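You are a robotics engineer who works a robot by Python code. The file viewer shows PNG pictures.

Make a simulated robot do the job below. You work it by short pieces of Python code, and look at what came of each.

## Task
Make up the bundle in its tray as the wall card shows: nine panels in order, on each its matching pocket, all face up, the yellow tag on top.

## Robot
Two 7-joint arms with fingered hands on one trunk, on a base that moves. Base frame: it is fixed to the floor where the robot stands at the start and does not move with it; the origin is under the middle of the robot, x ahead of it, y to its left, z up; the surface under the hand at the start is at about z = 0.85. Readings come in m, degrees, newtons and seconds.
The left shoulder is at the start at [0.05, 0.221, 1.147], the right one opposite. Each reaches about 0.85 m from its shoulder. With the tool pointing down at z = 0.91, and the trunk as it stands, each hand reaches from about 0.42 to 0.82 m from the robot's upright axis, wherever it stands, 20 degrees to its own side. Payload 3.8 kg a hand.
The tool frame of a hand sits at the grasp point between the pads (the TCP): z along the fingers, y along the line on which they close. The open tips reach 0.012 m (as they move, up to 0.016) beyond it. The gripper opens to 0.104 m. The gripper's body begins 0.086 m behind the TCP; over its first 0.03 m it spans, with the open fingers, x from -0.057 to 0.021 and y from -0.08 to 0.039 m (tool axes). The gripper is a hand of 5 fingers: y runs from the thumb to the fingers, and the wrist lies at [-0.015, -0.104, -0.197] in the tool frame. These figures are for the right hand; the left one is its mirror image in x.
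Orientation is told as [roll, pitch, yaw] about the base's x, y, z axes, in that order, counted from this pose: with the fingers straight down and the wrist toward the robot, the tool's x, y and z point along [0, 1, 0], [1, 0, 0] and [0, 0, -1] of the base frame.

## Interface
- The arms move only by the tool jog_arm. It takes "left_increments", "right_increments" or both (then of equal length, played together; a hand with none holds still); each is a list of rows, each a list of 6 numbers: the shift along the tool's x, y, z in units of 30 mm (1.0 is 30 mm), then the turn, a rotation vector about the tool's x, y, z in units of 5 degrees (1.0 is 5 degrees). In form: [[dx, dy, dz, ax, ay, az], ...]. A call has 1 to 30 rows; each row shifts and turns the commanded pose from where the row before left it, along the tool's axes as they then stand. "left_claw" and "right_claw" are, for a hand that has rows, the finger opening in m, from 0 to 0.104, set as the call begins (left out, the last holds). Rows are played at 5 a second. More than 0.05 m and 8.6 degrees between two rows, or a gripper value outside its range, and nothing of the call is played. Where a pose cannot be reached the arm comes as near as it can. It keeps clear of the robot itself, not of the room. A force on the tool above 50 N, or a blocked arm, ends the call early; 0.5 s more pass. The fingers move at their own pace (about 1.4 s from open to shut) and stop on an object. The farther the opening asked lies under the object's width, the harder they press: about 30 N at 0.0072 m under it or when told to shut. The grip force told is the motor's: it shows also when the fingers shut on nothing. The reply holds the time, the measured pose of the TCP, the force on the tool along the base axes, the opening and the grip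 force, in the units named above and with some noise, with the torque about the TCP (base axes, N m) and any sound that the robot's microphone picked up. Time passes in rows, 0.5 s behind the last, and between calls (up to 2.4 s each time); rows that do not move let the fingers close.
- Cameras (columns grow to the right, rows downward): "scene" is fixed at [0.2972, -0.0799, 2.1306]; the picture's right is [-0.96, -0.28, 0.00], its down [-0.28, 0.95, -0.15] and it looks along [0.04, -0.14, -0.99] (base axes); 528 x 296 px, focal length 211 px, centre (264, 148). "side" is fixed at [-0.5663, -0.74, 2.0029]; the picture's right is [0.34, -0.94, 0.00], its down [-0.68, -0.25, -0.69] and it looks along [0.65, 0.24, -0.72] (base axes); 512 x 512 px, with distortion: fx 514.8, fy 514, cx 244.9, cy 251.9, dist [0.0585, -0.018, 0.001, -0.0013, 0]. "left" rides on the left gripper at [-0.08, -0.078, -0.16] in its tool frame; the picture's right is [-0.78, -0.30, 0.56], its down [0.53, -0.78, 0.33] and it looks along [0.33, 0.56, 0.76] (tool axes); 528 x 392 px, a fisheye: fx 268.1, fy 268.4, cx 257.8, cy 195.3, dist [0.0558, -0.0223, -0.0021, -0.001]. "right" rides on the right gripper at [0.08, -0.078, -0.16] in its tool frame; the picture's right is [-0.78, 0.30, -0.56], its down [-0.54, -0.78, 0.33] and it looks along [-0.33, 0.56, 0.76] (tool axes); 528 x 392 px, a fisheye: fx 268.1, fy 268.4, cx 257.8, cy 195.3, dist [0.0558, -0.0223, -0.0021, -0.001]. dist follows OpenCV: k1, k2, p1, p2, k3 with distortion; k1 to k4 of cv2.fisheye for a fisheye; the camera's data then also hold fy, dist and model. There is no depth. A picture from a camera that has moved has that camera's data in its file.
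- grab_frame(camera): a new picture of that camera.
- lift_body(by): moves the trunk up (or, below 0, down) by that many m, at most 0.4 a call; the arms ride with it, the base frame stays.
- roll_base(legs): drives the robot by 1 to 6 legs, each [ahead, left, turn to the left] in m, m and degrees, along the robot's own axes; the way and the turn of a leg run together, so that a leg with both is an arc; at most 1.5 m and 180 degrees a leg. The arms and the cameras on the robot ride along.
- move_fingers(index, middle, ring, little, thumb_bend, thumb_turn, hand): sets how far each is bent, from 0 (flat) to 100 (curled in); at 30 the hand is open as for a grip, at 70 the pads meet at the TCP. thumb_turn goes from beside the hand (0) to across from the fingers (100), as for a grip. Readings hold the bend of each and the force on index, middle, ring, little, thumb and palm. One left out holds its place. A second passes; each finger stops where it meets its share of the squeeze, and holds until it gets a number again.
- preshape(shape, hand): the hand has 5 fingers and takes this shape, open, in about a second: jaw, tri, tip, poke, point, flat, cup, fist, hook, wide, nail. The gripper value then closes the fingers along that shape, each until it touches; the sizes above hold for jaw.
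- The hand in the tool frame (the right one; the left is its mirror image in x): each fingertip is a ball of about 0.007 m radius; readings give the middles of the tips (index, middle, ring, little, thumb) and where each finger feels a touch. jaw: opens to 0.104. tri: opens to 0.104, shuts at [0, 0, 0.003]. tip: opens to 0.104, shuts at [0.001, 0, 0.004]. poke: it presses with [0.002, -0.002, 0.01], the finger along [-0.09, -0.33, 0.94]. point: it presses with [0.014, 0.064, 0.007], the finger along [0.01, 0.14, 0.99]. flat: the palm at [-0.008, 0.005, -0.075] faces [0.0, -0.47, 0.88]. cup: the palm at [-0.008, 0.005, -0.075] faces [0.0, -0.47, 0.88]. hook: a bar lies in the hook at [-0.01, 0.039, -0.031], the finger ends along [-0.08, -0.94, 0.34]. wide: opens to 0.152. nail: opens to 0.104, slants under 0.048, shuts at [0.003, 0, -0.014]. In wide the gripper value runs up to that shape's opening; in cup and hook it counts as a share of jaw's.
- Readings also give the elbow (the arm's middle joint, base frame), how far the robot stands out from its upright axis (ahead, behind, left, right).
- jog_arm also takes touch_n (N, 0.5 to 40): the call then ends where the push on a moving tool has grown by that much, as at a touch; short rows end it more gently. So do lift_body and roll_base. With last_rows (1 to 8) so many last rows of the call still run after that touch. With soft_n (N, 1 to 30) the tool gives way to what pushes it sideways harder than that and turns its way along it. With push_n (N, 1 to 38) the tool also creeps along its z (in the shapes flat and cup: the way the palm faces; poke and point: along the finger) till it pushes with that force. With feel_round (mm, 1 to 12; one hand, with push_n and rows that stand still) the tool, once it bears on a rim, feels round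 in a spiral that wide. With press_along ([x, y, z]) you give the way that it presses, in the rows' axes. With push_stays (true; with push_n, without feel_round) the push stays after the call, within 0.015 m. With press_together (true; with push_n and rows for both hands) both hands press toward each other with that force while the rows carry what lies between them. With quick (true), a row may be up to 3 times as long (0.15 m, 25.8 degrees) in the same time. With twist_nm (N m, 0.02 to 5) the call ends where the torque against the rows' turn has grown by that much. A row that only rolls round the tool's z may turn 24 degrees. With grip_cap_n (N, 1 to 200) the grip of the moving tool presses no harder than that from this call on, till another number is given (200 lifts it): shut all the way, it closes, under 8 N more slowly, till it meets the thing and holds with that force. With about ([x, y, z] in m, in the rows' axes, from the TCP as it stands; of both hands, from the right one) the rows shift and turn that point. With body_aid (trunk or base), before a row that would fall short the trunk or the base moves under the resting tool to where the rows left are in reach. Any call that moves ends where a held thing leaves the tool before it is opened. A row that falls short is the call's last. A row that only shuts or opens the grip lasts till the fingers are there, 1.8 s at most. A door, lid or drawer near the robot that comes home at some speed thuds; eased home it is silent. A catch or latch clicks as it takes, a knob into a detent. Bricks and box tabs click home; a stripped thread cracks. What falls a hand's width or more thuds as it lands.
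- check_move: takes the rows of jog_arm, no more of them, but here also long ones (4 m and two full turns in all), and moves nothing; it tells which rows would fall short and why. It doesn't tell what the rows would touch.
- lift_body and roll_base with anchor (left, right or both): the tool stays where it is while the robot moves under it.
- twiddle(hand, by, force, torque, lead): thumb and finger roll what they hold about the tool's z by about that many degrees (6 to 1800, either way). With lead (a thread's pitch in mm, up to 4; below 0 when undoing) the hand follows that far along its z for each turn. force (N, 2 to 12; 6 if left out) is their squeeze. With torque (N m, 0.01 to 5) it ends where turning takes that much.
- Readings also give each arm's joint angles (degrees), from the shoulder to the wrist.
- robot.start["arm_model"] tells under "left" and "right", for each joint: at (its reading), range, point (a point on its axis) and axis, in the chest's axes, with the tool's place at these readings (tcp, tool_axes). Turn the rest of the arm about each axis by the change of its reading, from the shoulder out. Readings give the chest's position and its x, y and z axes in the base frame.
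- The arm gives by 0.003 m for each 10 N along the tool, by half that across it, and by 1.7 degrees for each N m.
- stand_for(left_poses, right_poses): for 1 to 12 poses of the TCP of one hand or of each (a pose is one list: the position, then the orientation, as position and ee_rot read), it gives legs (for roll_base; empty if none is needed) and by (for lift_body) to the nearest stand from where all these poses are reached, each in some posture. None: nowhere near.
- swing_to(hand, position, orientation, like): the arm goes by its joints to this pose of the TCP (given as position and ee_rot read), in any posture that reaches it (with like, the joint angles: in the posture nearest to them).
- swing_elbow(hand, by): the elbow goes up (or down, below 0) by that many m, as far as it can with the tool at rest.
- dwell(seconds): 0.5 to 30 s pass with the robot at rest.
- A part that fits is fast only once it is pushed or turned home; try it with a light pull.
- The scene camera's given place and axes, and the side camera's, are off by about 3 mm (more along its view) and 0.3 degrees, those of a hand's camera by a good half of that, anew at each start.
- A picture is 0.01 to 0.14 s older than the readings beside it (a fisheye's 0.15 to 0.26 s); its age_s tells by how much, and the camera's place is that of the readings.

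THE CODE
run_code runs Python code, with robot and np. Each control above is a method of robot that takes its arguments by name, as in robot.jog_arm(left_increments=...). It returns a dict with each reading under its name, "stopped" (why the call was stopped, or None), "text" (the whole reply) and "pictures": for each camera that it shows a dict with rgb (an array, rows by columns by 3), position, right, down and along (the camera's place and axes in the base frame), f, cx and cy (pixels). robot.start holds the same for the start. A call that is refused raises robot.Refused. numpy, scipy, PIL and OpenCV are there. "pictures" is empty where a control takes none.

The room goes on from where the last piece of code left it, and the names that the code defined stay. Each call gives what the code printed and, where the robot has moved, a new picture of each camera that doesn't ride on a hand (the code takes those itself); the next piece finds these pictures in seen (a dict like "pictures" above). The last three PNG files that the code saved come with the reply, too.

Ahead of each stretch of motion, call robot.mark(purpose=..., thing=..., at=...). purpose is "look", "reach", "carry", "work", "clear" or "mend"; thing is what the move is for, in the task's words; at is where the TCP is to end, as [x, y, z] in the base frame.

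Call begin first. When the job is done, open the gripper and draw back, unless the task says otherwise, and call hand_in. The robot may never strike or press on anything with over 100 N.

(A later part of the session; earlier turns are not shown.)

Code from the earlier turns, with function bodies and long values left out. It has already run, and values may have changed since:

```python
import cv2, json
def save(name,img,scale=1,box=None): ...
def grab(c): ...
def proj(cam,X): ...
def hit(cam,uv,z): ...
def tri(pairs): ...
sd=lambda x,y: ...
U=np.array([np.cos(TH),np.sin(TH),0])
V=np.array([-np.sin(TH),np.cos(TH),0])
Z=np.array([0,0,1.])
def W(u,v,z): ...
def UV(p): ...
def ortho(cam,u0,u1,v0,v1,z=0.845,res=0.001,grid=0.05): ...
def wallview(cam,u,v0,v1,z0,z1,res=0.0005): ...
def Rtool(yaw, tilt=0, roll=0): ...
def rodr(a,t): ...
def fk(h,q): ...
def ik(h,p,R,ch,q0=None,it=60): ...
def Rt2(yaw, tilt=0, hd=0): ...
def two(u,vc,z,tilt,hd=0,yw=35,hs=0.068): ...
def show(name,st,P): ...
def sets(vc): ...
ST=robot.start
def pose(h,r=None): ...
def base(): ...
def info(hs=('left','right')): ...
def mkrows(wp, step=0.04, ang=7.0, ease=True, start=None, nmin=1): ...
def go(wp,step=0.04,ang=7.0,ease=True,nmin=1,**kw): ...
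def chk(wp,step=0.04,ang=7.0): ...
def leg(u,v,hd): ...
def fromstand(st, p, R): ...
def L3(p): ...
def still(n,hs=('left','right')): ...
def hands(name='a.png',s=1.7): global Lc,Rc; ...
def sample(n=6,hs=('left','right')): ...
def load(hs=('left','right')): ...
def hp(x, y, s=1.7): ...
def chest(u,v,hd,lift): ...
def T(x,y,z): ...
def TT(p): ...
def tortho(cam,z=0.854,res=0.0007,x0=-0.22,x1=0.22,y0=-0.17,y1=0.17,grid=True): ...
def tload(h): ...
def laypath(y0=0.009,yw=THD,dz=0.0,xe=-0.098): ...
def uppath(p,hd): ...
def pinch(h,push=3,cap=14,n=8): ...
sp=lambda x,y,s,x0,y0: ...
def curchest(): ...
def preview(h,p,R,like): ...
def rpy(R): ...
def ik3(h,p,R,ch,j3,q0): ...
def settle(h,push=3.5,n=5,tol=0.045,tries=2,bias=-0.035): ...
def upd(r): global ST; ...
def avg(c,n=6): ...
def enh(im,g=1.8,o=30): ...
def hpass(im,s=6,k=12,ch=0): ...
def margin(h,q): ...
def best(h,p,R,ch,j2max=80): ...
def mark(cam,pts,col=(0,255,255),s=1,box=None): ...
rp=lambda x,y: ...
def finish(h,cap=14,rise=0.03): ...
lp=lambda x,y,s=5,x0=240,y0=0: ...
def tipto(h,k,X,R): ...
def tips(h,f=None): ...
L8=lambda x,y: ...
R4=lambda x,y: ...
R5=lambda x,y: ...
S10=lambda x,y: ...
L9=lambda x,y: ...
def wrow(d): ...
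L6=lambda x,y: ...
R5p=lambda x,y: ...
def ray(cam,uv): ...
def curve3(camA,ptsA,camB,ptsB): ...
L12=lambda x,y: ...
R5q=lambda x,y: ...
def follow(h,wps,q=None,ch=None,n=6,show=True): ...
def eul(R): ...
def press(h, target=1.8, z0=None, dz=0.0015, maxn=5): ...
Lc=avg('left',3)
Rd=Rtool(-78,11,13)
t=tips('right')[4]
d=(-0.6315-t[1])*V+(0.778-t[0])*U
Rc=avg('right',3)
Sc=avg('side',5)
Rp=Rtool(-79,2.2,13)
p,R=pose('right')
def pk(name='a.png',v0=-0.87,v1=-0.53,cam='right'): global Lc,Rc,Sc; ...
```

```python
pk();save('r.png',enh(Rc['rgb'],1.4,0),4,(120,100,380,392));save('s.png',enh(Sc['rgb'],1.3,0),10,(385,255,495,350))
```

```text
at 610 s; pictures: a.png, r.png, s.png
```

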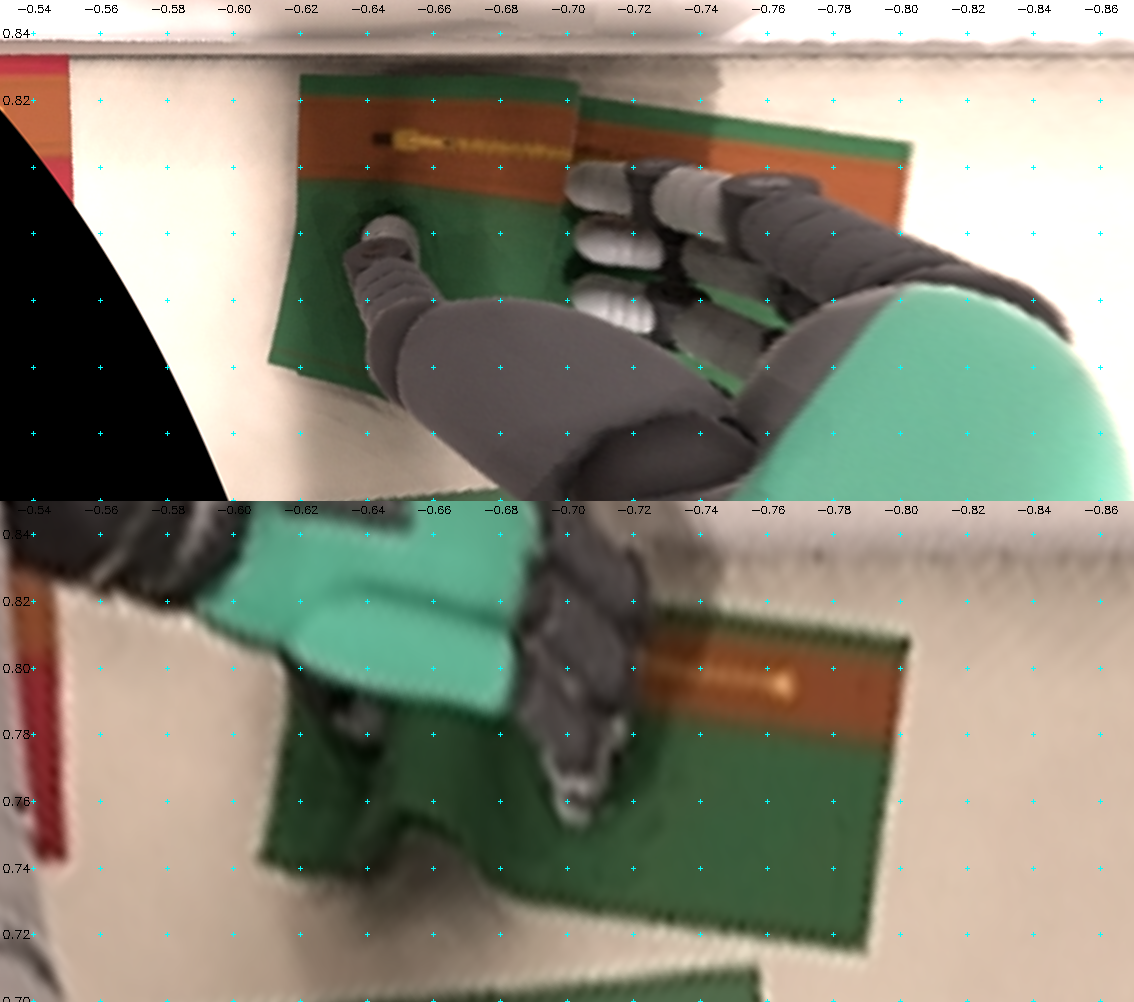

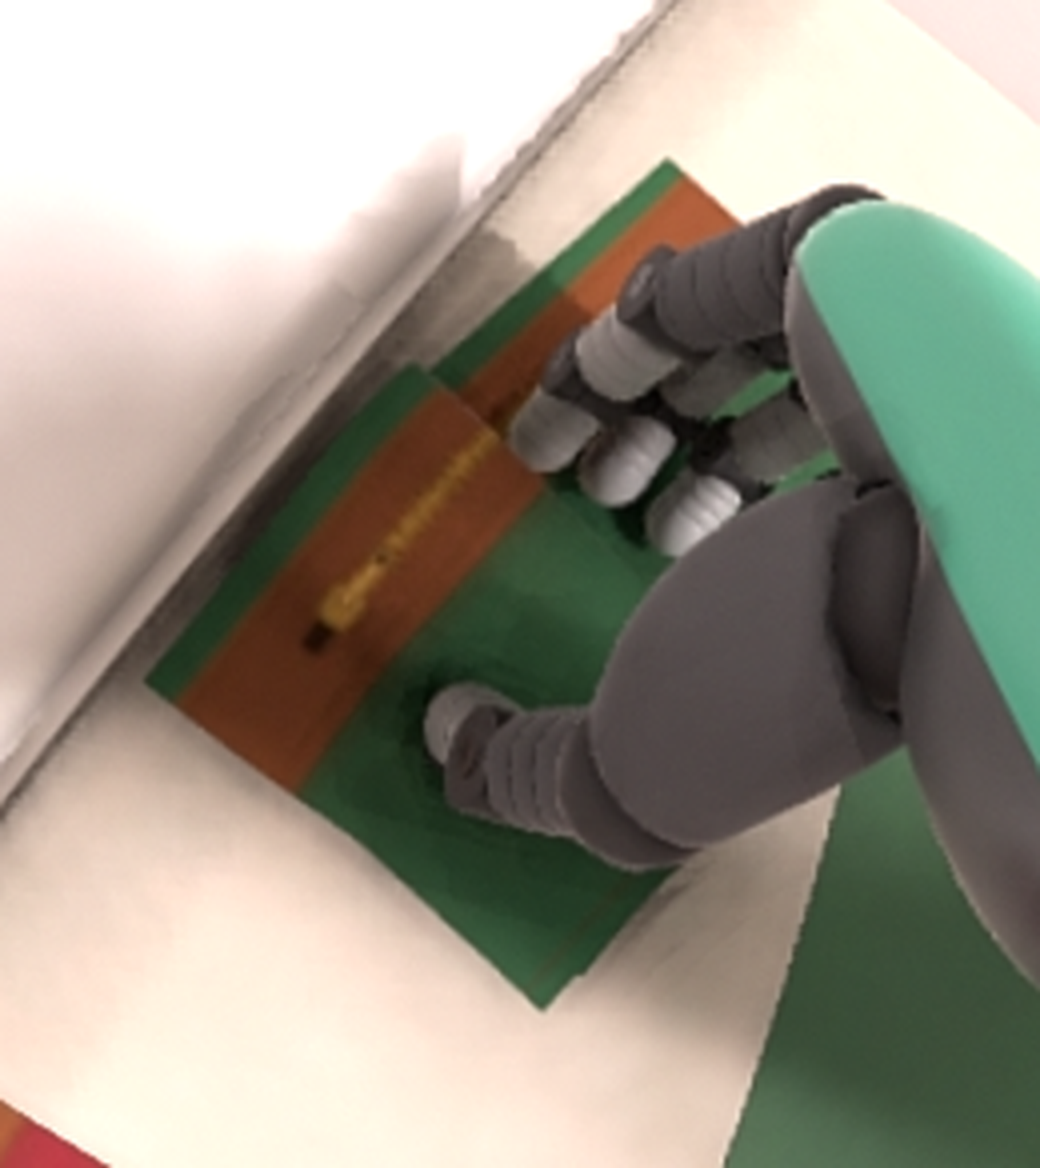

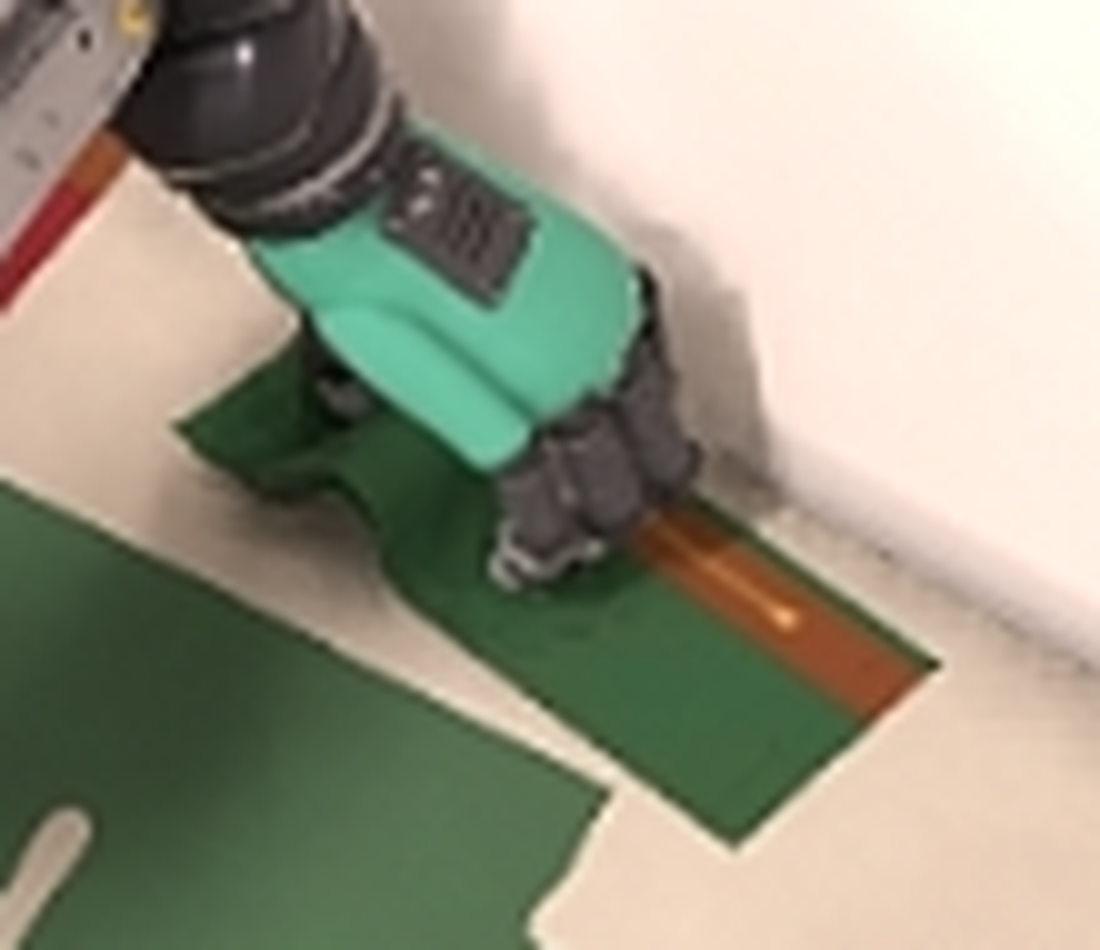

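```python
upd(robot.jog_arm(right_increments=[[0,0,-0.0005/0.03,0,0,0]]+[[0]*6]*4,push_n=1.2));print(tload('right'),ST.get('right_mean force'),ST['right_gripper_width'],pose('right')[0][2])
pk();save('s.png',enh(Sc['rgb'],1.3,0),10,(385,255,495,350))
```

```text
(np.float64(0.9208332979501634), np.float64(0.018407604664211763)) [0.04, -0.32, 2.02] 0.0442 0.8638
at 611 s; pictures: scene, side, a.png, s.png
```

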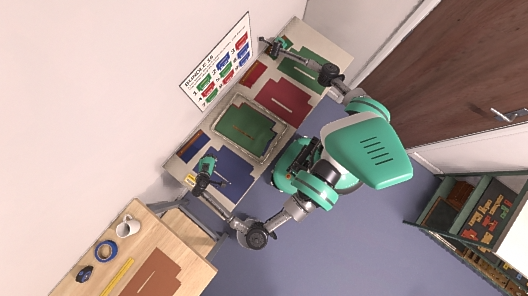

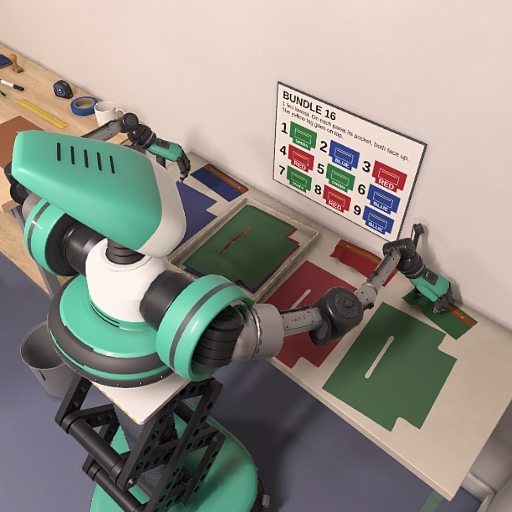

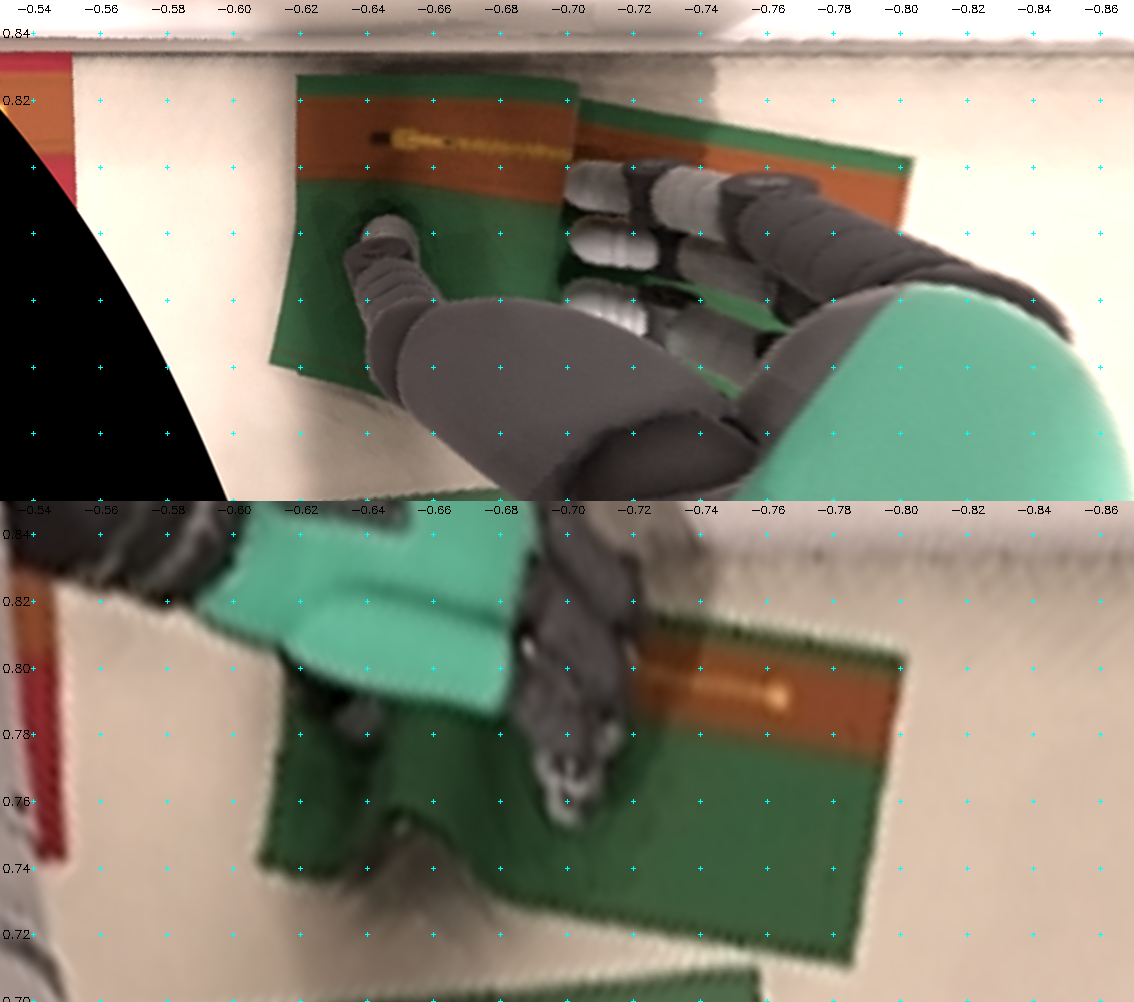

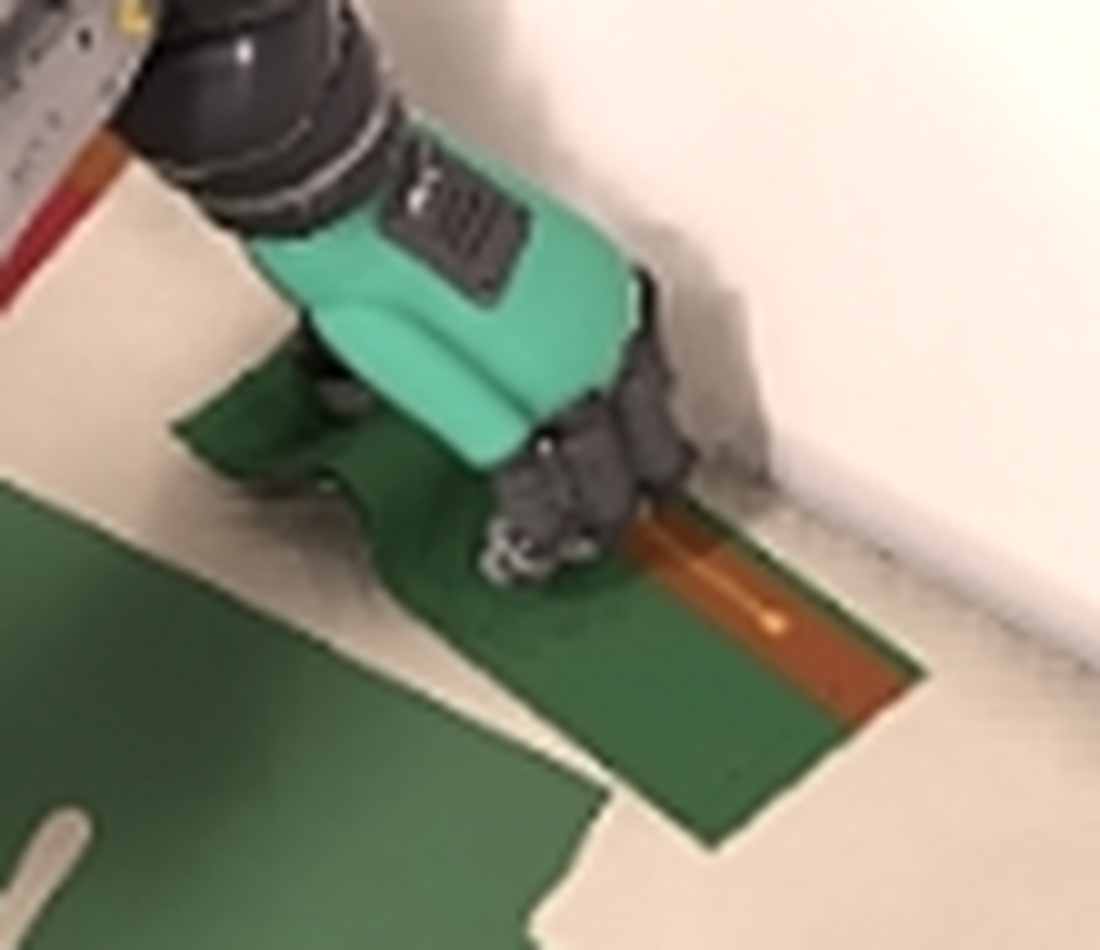

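```python
robot.mark(purpose='mend',thing='green pockets, both buckled',at=[float(x) for x in W(0.782,-0.66,0.876)])
upd(robot.jog_arm(**still(3,['right']),right_claw=0.082,push_n=1.5));print(ST['right_gripper_width'],tload('right'))
p,R=pose('right')
go({'right':[(p+0.012*Z,R),(W(0.786,-0.655,0.882),Rd)]},step=0.012)
print(ST['right_gripper_width'],tips('right'))
pk()
save('b.png',enh(ortho(Rc,0.71,0.85,-0.72,-0.56,0.853,0.00016,0.01),1.6,0))
```

```text
0.0835 (np.float64(0.28309797078303917), np.float64(0.06115415704741113))
0.083 [array([ 0.8035, -0.7002,  0.8891]), array([ 0.7875, -0.7046,  0.8853]), array([ 0.7714, -0.7092,  0.8849]), array([ 0.7524, -0.7113,  0.8972]), array([ 0.7778, -0.6084,  0.87  ])]
at 614 s; pictures: scene, side, a.png, b.png
```

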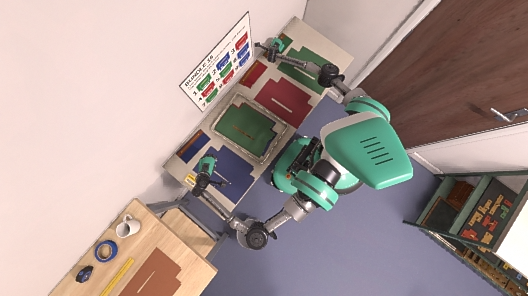

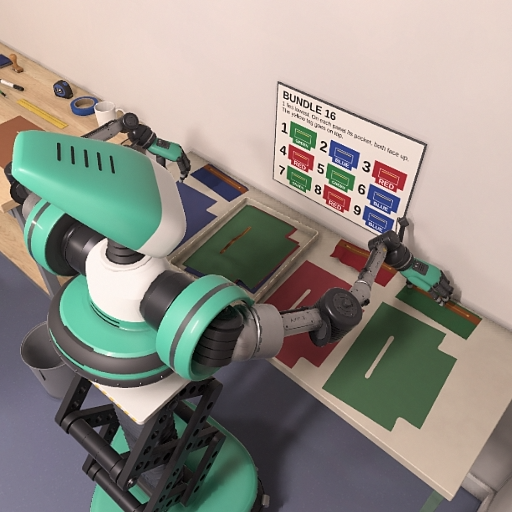

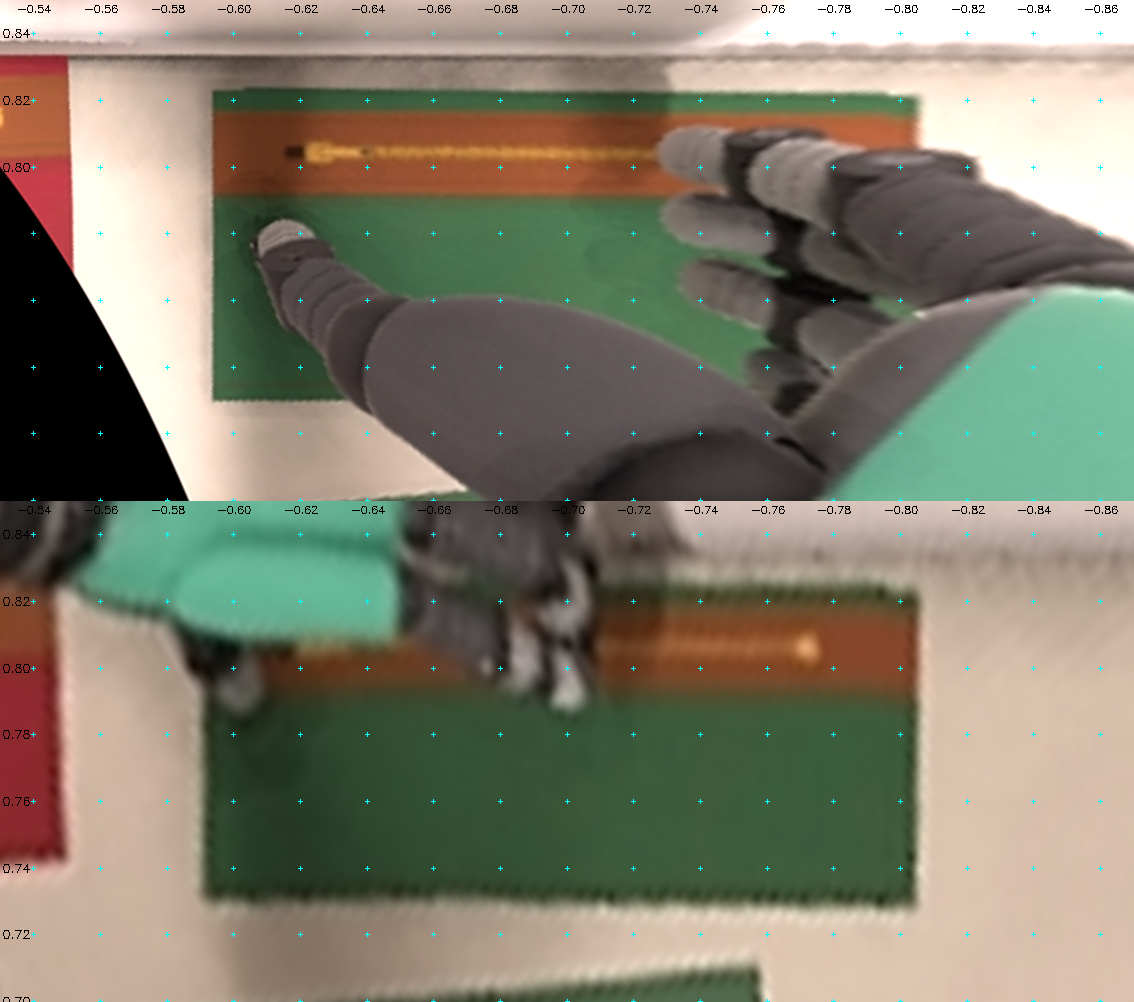

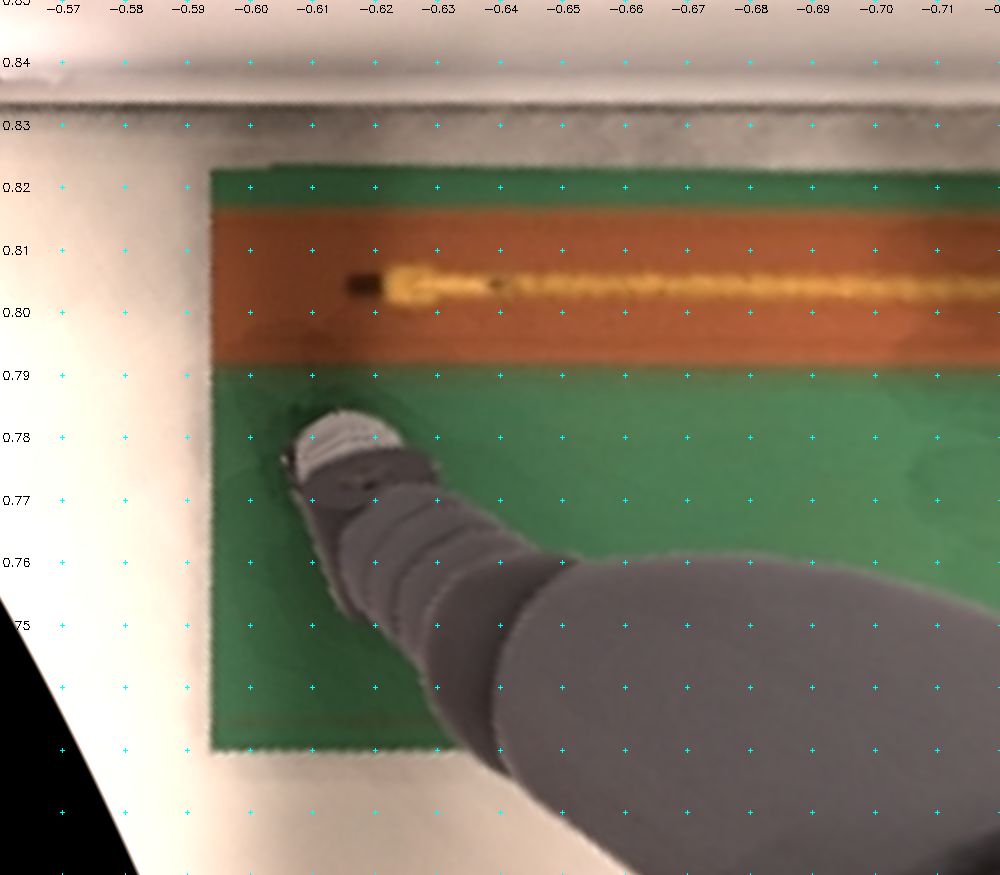

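```python
robot.mark(purpose='work',thing='top green pocket, sliding it off the lower one',at=[float(x) for x in W(0.786,-0.615,0.87)])
X=W(0.777,-0.5974,0.8603)
go({'right':[(tipto('right',4,X+0.004*Z,Rd),Rd),(tipto('right',4,X,Rd),Rd)]},step=0.006)
F=press('right',1.2,dz=0.0008)
print(tips('right')[4])
p,R=pose('right')
d=R.T@(0.03*V)/0.03
upd(robot.jog_arm(right_increments=[[float(d[0]),float(d[1]),float(d[2]),0,0,0]]))
print(tload('right'),tips('right')[4])
pk()
```

```text
press z 0.8735 F 0.17 tx -0.029
  press z 0.8713 F 0.24 tx 0.059
  press z 0.8711 F 2.28 tx 0.091
[ 0.7768 -0.5976  0.859 ]
(np.float64(1.814062805535657), np.float64(0.09823879940397695)) [ 0.7776 -0.5691  0.8594]
at 618 s; pictures: scene, side, a.png
```

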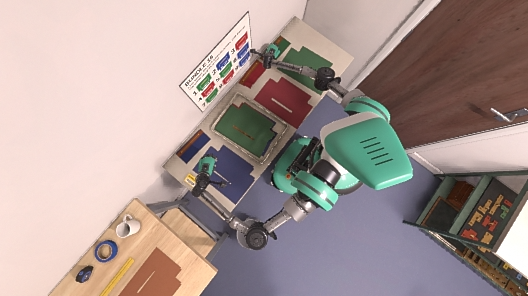

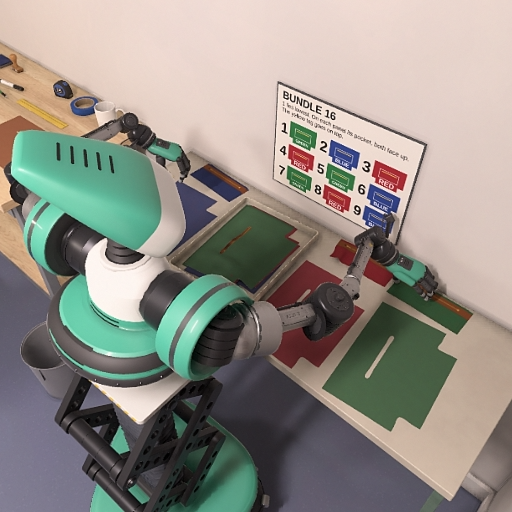

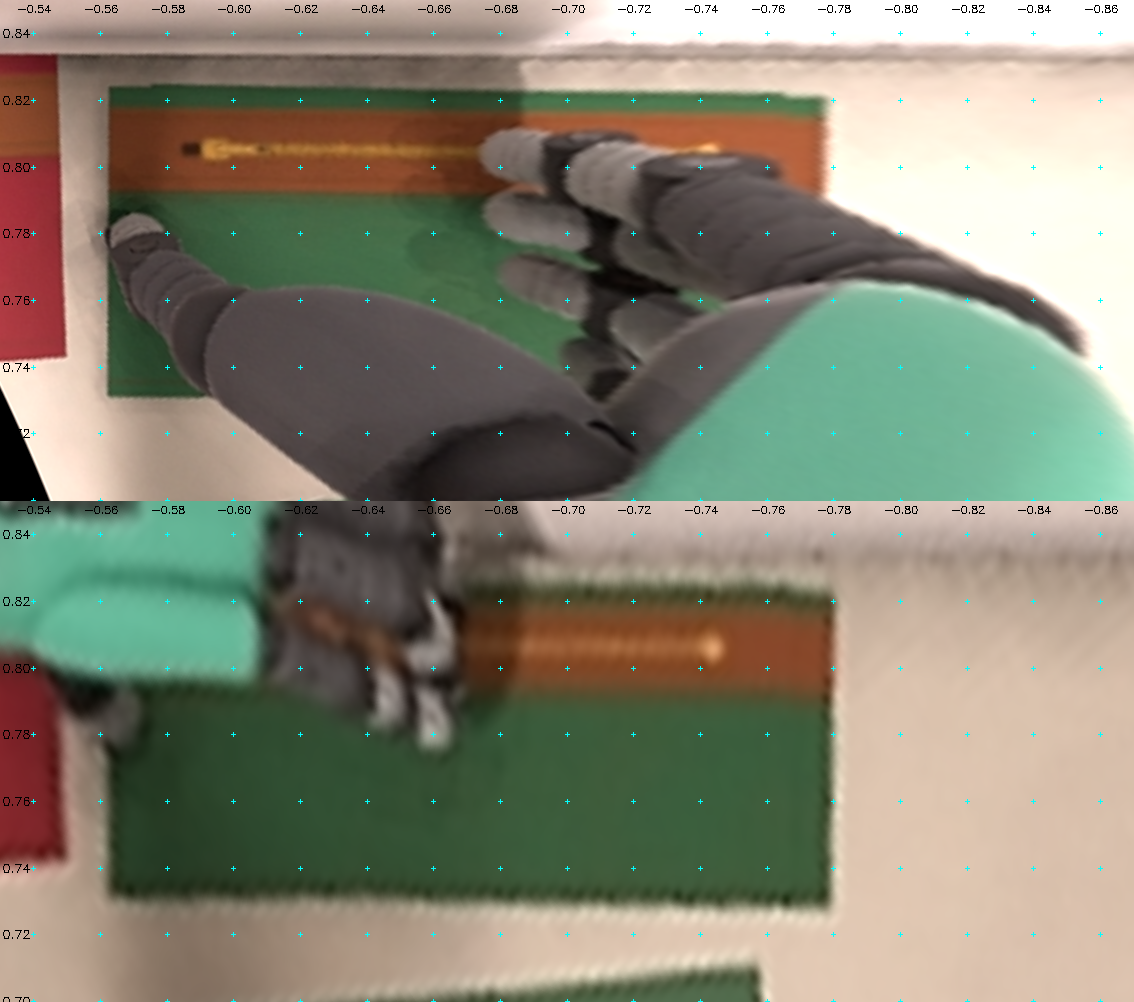

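```python
Rs=Rtool(-84,1.8,13)
p,R=pose('right')
pt=W(0.778,-0.7495,0.872)
robot.mark(purpose='work',thing='green pockets, spreading the two apart',at=[float(x) for x in W(0.774,-0.79,0.864)])
wp={'right':[(p+0.012*Z,R),(W(0.781,-0.70,0.882),Rtool(-82,5,13)),(pt,Rs)]}
c=chk({'right':wp['right']+[(W(0.774,-0.795,0.863),Rs)]},0.02);follow('right',wp['right']+[(W(0.774,-0.795,0.863),Rs)])
go({'right':wp['right'][:1]},step=0.012)
go({'right':wp['right'][1:]},step=0.02,right_claw=0.025)
print(ST['right_gripper_width'],tips('right'));info(['right'])
pk()
```

```text
right hand would fall short: row 10, 11 (row 10: the arm is stretched; short by 0.02 m and 0.0 degrees; the last pose is in reach with the trunk moved by -0.15 m; with body_aid the robot looks for a place from which the rows are in reach)
right fingertips at the last pose, as now bent (base frame): [[0.408, -1.077, 0.861], [0.393, -1.073, 0.857], [0.376, -1.069, 0.856], [0.358, -1.063, 0.869], [0.43, -0.983, 0.857]]
[ 0.786 -0.614  0.883] [ 69.  24. -65.  45.  14. -80. 108.] 0.0
[ 0.781 -0.7    0.882] [ 71.  29. -61.  36.  21. -73. 101.] 0.0
[ 0.778 -0.75   0.872] [ 75.  24. -59.  15.  24. -62.  93.] 0.0003
[ 0.774 -0.795  0.863] [ 73.  27. -55.  15.  22. -57.  90.] 0.0092
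0.0259 [array([ 0.7875, -0.7694,  0.8716]), array([ 0.7702, -0.7714,  0.8676]), array([ 0.7545, -0.7729,  0.8664]), array([ 0.7359, -0.7769,  0.8761]), array([ 0.7761, -0.7297,  0.8715])]
t 620.9 base [ 0.085 -0.27   1.9  ] chest [-0.0283, -0.2779, 1.2133] [0.9356, -0.3442, -0.079]
right uvz [ 0.778  -0.7502  0.8734] rot [ 13.   -1.8 -84. ] F [1.5, -0.2, 0.0] w 0.0259 g 0.0 ff [0.0, 0.1, 0.0, 0.0, 0.0, 0.0] q [ 75  24 -56  16  22 -62  93] el [ 0.4  -0.57  1.13]
at 621 s; pictures: scene, side, a.png
```

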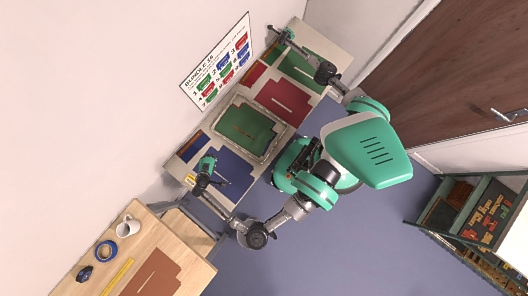

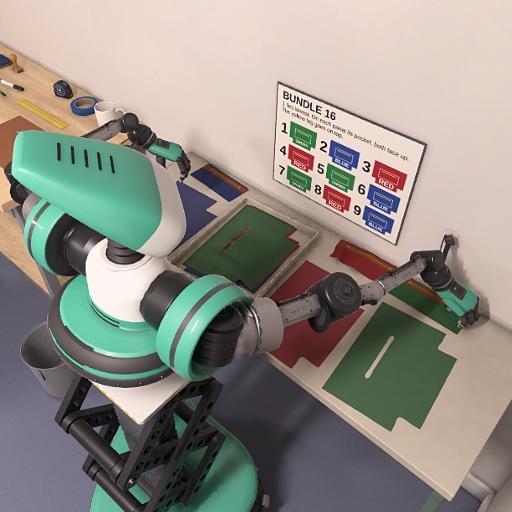

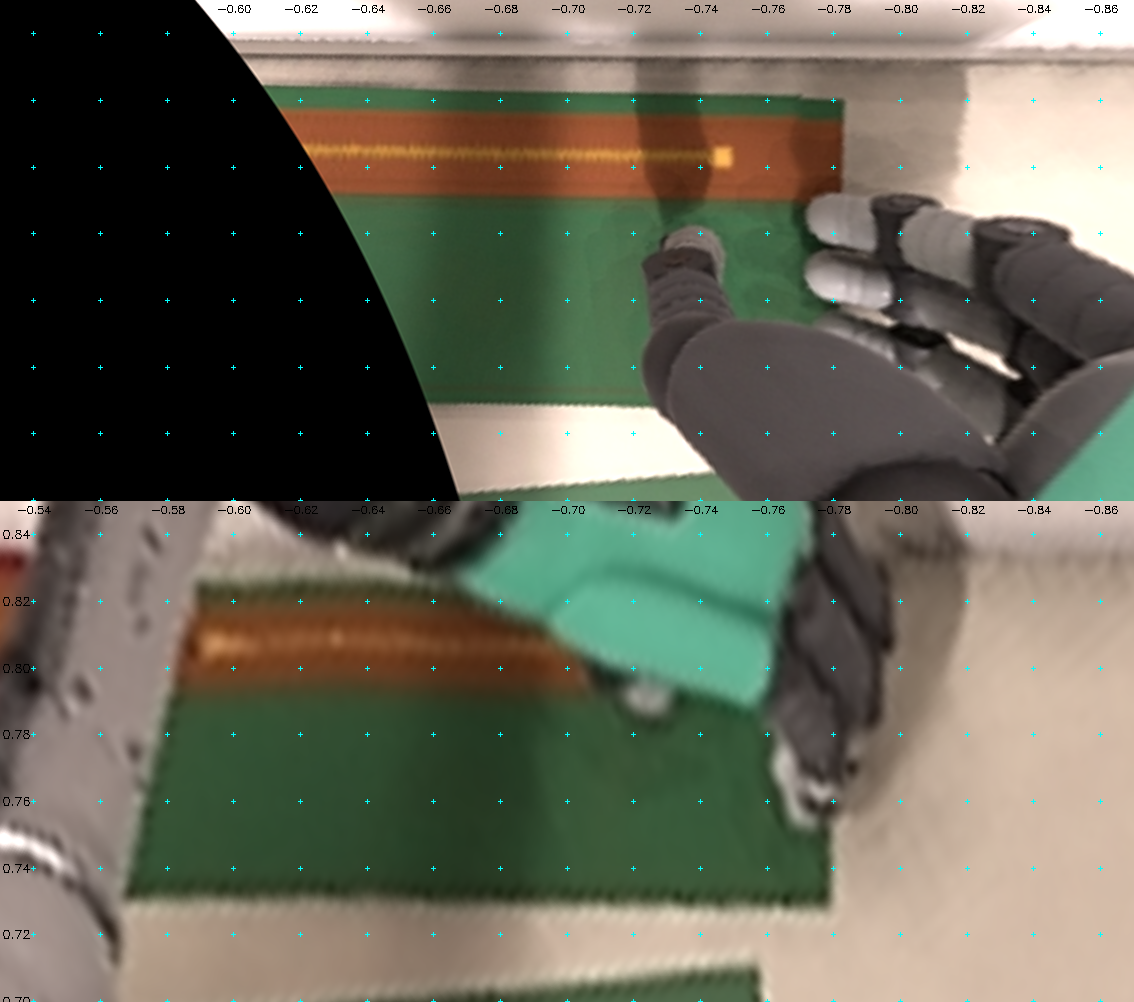

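```python
import inspect
info()
print(tips('right'))
pk('a.png',-0.87,-0.50)
hands('b.png')
Sc=avg('side',4);save('c.png',Sc['rgb'],2)
```

```text
t 620.9 base [ 0.085 -0.27   1.9  ] chest [-0.0283, -0.2779, 1.2133] [0.9356, -0.3442, -0.079]
left uvz [0.5723 0.1284 0.991 ] rot [ -0.1  -8.  -54. ] F [0.5, -0.1, -0.1] w 0.0162 g 0.1 ff [0.1, 0.0, 0.1, 0.0, 0.0, 0.0] q [ 48  76 -41  87 116 -65 -58] el [0.18 0.23 1.16]
right uvz [ 0.778  -0.7502  0.8734] rot [ 13.   -1.8 -84. ] F [1.5, -0.2, 0.0] w 0.0259 g 0.0 ff [0.0, 0.1, 0.0, 0.0, 0.0, 0.0] q [ 75  24 -56  16  22 -62  93] el [ 0.4  -0.57  1.13]
[array([ 0.7875, -0.7694,  0.8716]), array([ 0.7702, -0.7714,  0.8676]), array([ 0.7545, -0.7729,  0.8664]), array([ 0.7359, -0.7769,  0.8761]), array([ 0.7761, -0.7297,  0.8715])]
at 621 s; pictures: a.png, b.png, c.png
```

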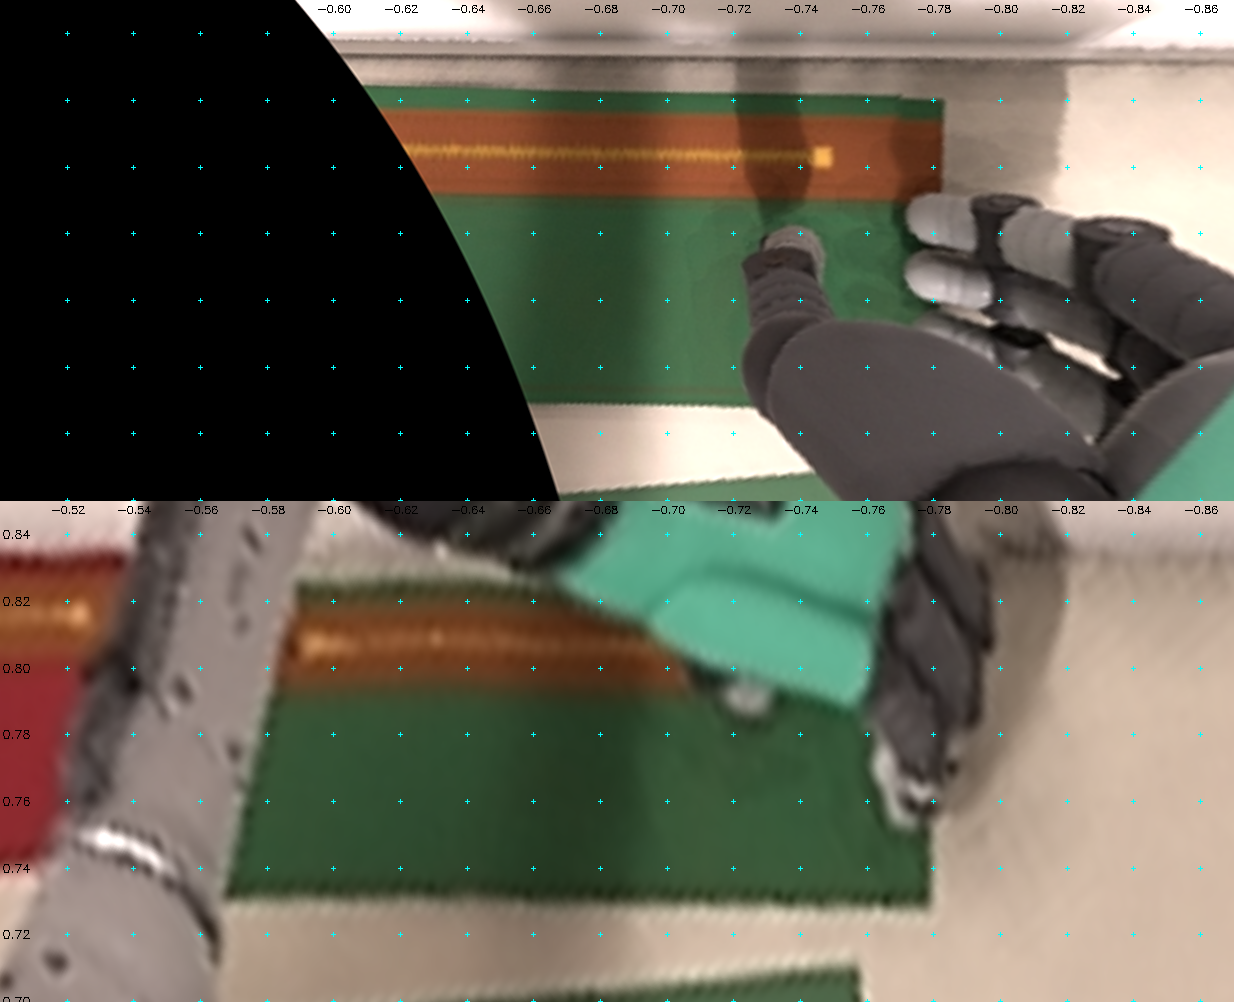

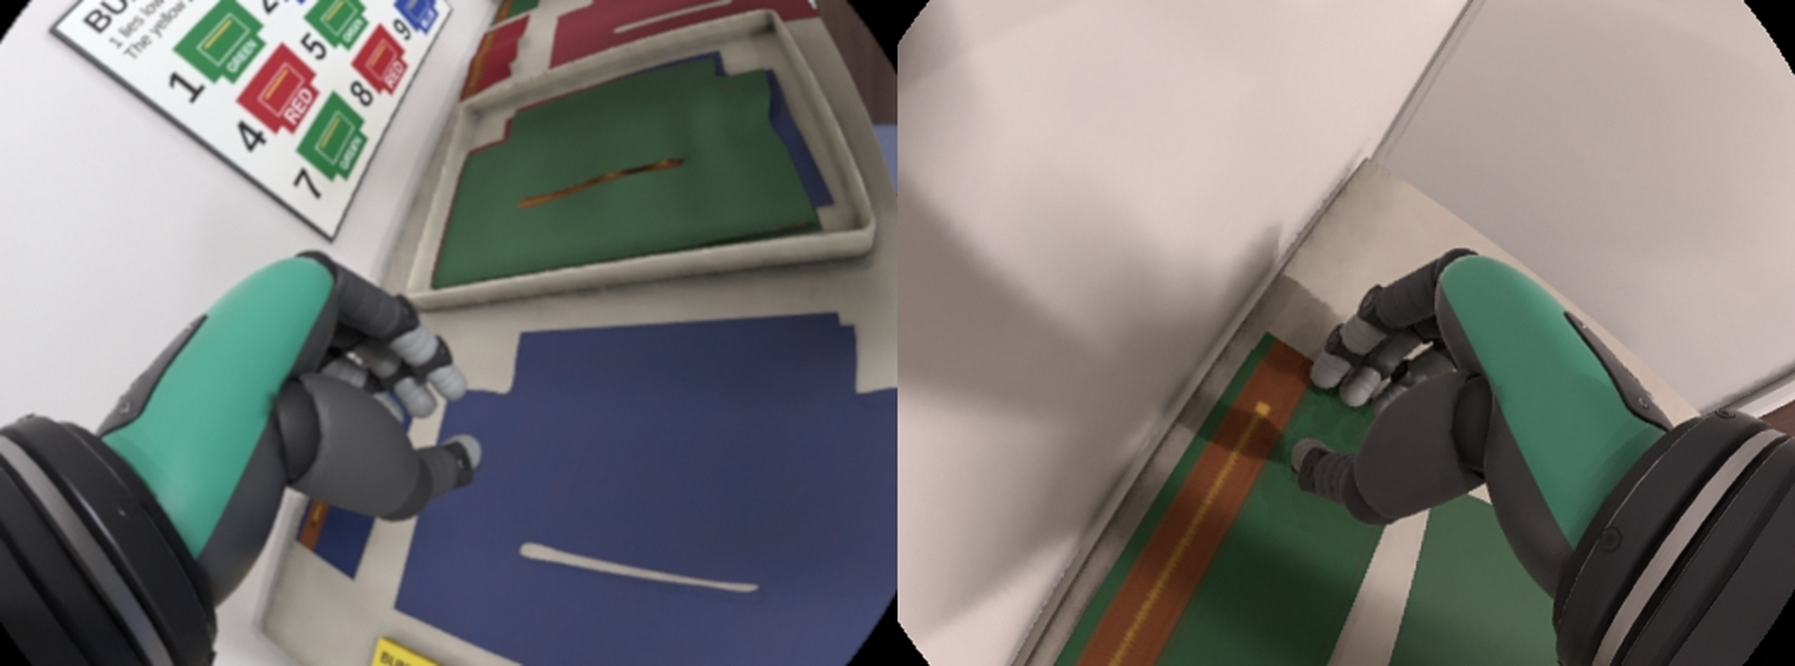

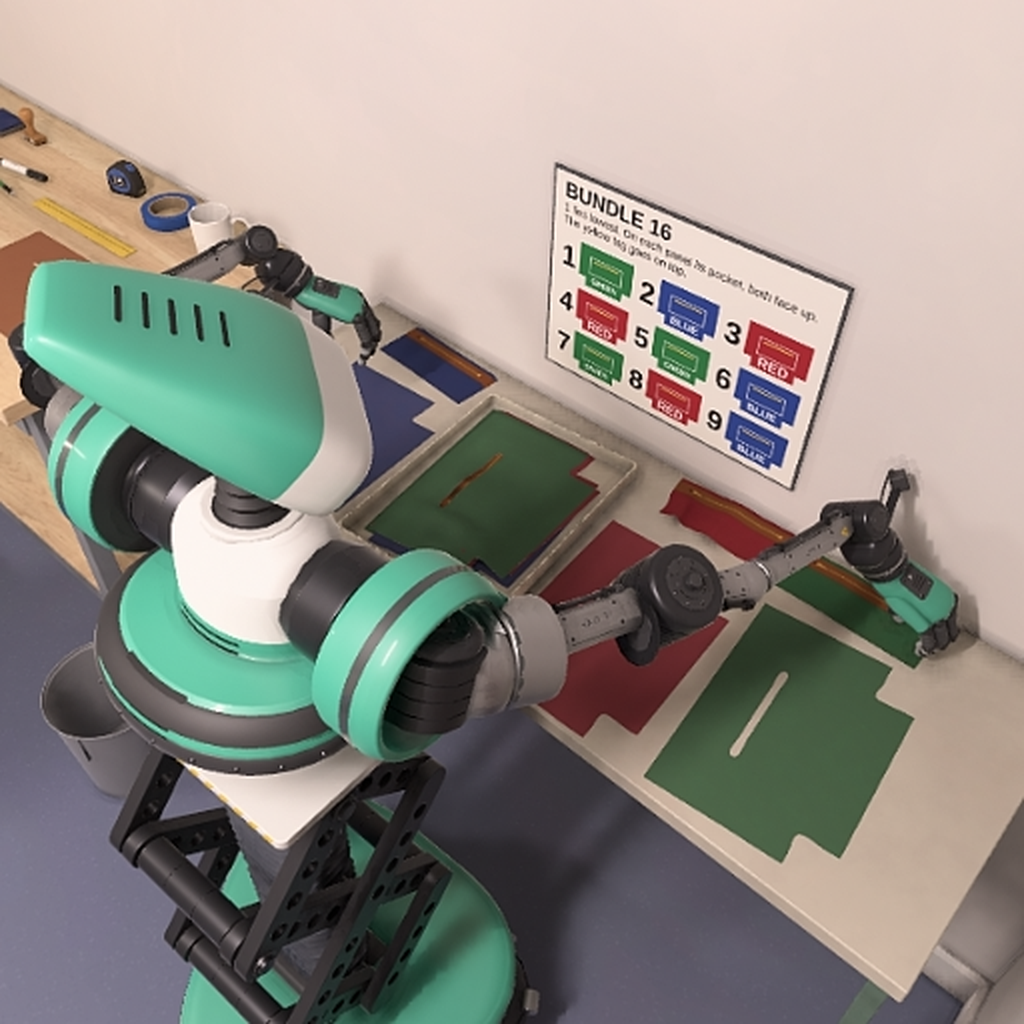

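```python
print(ST['stands out'], ST['trunk travel left (down, up)'])
ch0=curchest();c1=chest(*base(),0.06);print(ch0[0]-c1[0])
def ev(st,h,p,R,q0=None):
    ch=chest(*st,0.06)
    if q0 is None: sc,q,e,el=best(h,p,R,ch)
    else: q,e,el=ik(h,p,R,ch,q0=q0)
    return '%s e%.3f'%(np.round(q).astype(int),e)
for st in [(0.085,-0.27,1.9),(0.095,-0.29,10),(0.095,-0.30,12),(0.10,-0.30,8)]:
    print(st)
    print(' now   ',ev(st,'right',W(0.778,-0.75,0.8734),Rtool(-84,1.8,13),ST['right_joint angles']))
    print(' spread',ev(st,'right',W(0.778,-0.795,0.865),Rtool(-84,2,13),ST['right_joint angles']))
    print(' lay hi',ev(st,'right',T(0.05,0.015,1.03),Rtool(10,10,0)))
    print(' lay lo',ev(st,'right',T(-0.12,0.015,0.92),Rtool(10,-10,0)))
    print(' L pinch',ev(st,'left',W(0.427,0.16,0.865),Rtool(3,0.5,0)))
    print(' L lay',ev(st,'left',T(-0.078,0.016,0.88),Rtool(4,0.5,0)))
    print(' L hi',ev(st,'left',T(0.158,0.025,1.125),Rtool(9,20,0)))
```

```text
[0.693, 0.376, 0.56, 0.564] [-0.285, 0.171]
[-0.00031056  0.00256532  0.0013    ]
(0.085, -0.27, 1.9)
 now    [ 73  26 -56  21  21 -65  94] e0.000
 spread [ 74  27 -55  15  21 -57  91] e0.010
 lay hi [ 69   3 -64  89  20 -89  58] e0.000
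 lay lo [  53    6  -69  107   25 -104   68] e0.000
 L pinch [-37  43  34 126  49 -59   6] e0.000
 L lay [ 33  44 -53 128  16 -88  64] e0.000
 L hi [ 73  28 -50  93  23 -84  50] e0.000
(0.095, -0.29, 10)
 now    [ 59  49 -52  54  26 -77 104] e0.000
 spread [ 60  49 -52  46  26 -71  99] e0.000
 lay hi [ 68  10 -62  95  19 -94  62] e0.000
 lay lo [  52   10  -68  111   24 -108   74] e0.000
 L pinch [-21  46  22 120  50 -63   1] e0.000
 L lay [ 19  25 -39 125   6 -89  40] e0.000
 L hi [ 75  21 -53  88  24 -80  47] e0.000
(0.095, -0.3, 12)
 now    [ 57  52 -51  58  27 -79 106] e0.000
 spread [ 57  53 -51  51  28 -73 102] e0.000
 lay hi [ 68  10 -62  95  18 -95  63] e0.000
 lay lo [  52   10  -67  110   24 -108   75] e0.000
 L pinch [-19  53  17 118  53 -59   4] e0.000
 L lay [ 20  25 -39 124   7 -88  39] e0.000
 L hi [ 75  19 -53  86  25 -78  46] e0.000
(0.1, -0.3, 8)
 now    [ 60  46 -53  55  24 -79 104] e0.000
 spread [ 61  46 -53  47  25 -72 100] e0.000
 lay hi [ 69   6 -63  92  19 -94  62] e0.000
 lay lo [  53    6  -69  108   24 -107   74] e0.000
 L pinch [-25  43  28 121  51 -63  -2] e0.000
 L lay [ 13  26 -33 128   5 -89  38] e0.000
 L hi [ 73  25 -51  92  25 -81  47] e0.000
at 621 s; pictures: none, as the robot has not moved
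```

```python
robot.mark(purpose='reach',thing='lower green pocket',at=[float(x) for x in W(0.778,-0.757,0.866)])
r=upd(robot.roll_base(legs=[leg(0.098,-0.29,9)],anchor='both'));print(r['stopped'])
Rs=Rtool(-84,6.5,13)
p=tipto('right',1,W(0.770,-0.7762,0.8645),Rs);print(UV(p))
go({'right':[(p,Rs)]},step=0.01)
info();print(tips('right'))
```

```text
None
[ 0.77780523 -0.75466832  0.86861162]
t 623.3 base [ 0.099 -0.285  9.1  ] chest [-0.0233, -0.3014, 1.2142] [0.9707, -0.2267, -0.0793]
left uvz [0.5723 0.128  0.9914] rot [ -0.1  -8.  -54.1] F [-0.1, -0.6, 0.8] w 0.0162 g 0.0 ff [0.0, 0.1, 0.0, 0.0, 0.0, 0.0] q [ 55  64 -42  80 110 -73 -59] el [0.18 0.21 1.14]
right uvz [ 0.7777 -0.7543  0.8688] rot [ 13.1  -6.5 -83.8] F [0.4, 0.2, 0.4] w 0.0259 g 0.0 ff [0.0, 0.0, 0.0, 0.1, 0.0, 0.1] q [ 61  48 -58  53  23 -76 107] el [ 0.38 -0.67  1.11]
[array([ 0.7873, -0.7735,  0.8687]), array([ 0.77  , -0.7758,  0.8647]), array([ 0.7544, -0.7775,  0.8635]), array([ 0.7357, -0.7808,  0.8732]), array([ 0.7757, -0.7339,  0.8652])]
at 623 s; pictures: scene, side
```

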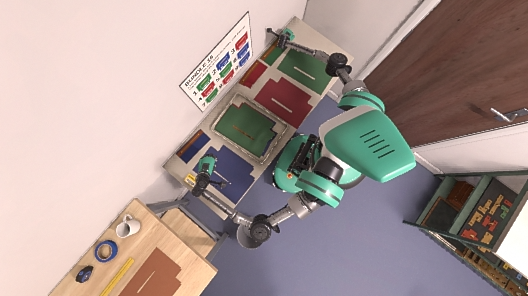

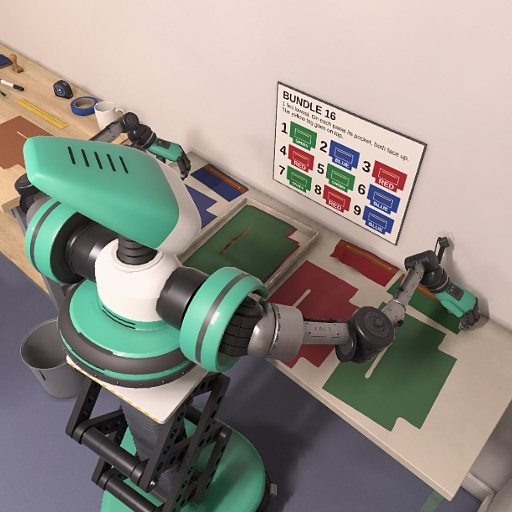

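```python
Rc=avg('right',4)
im=enh(ortho(Rc,0.72,0.84,-0.82,-0.69,0.853,0.00015,0.01),1.6,0)
for t in tips('right'):
    x=int((-0.69-t[1])/0.00015);y=int((0.84-t[0])/0.00015);cv2.circle(im,(x,y),6,(255,0,0),2)
save('a.png',im)
save('b.png',enh(Rc['rgb'],1.6,0),6,(180,170,330,290))
```

```text
at 623 s; pictures: a.png, b.png
```

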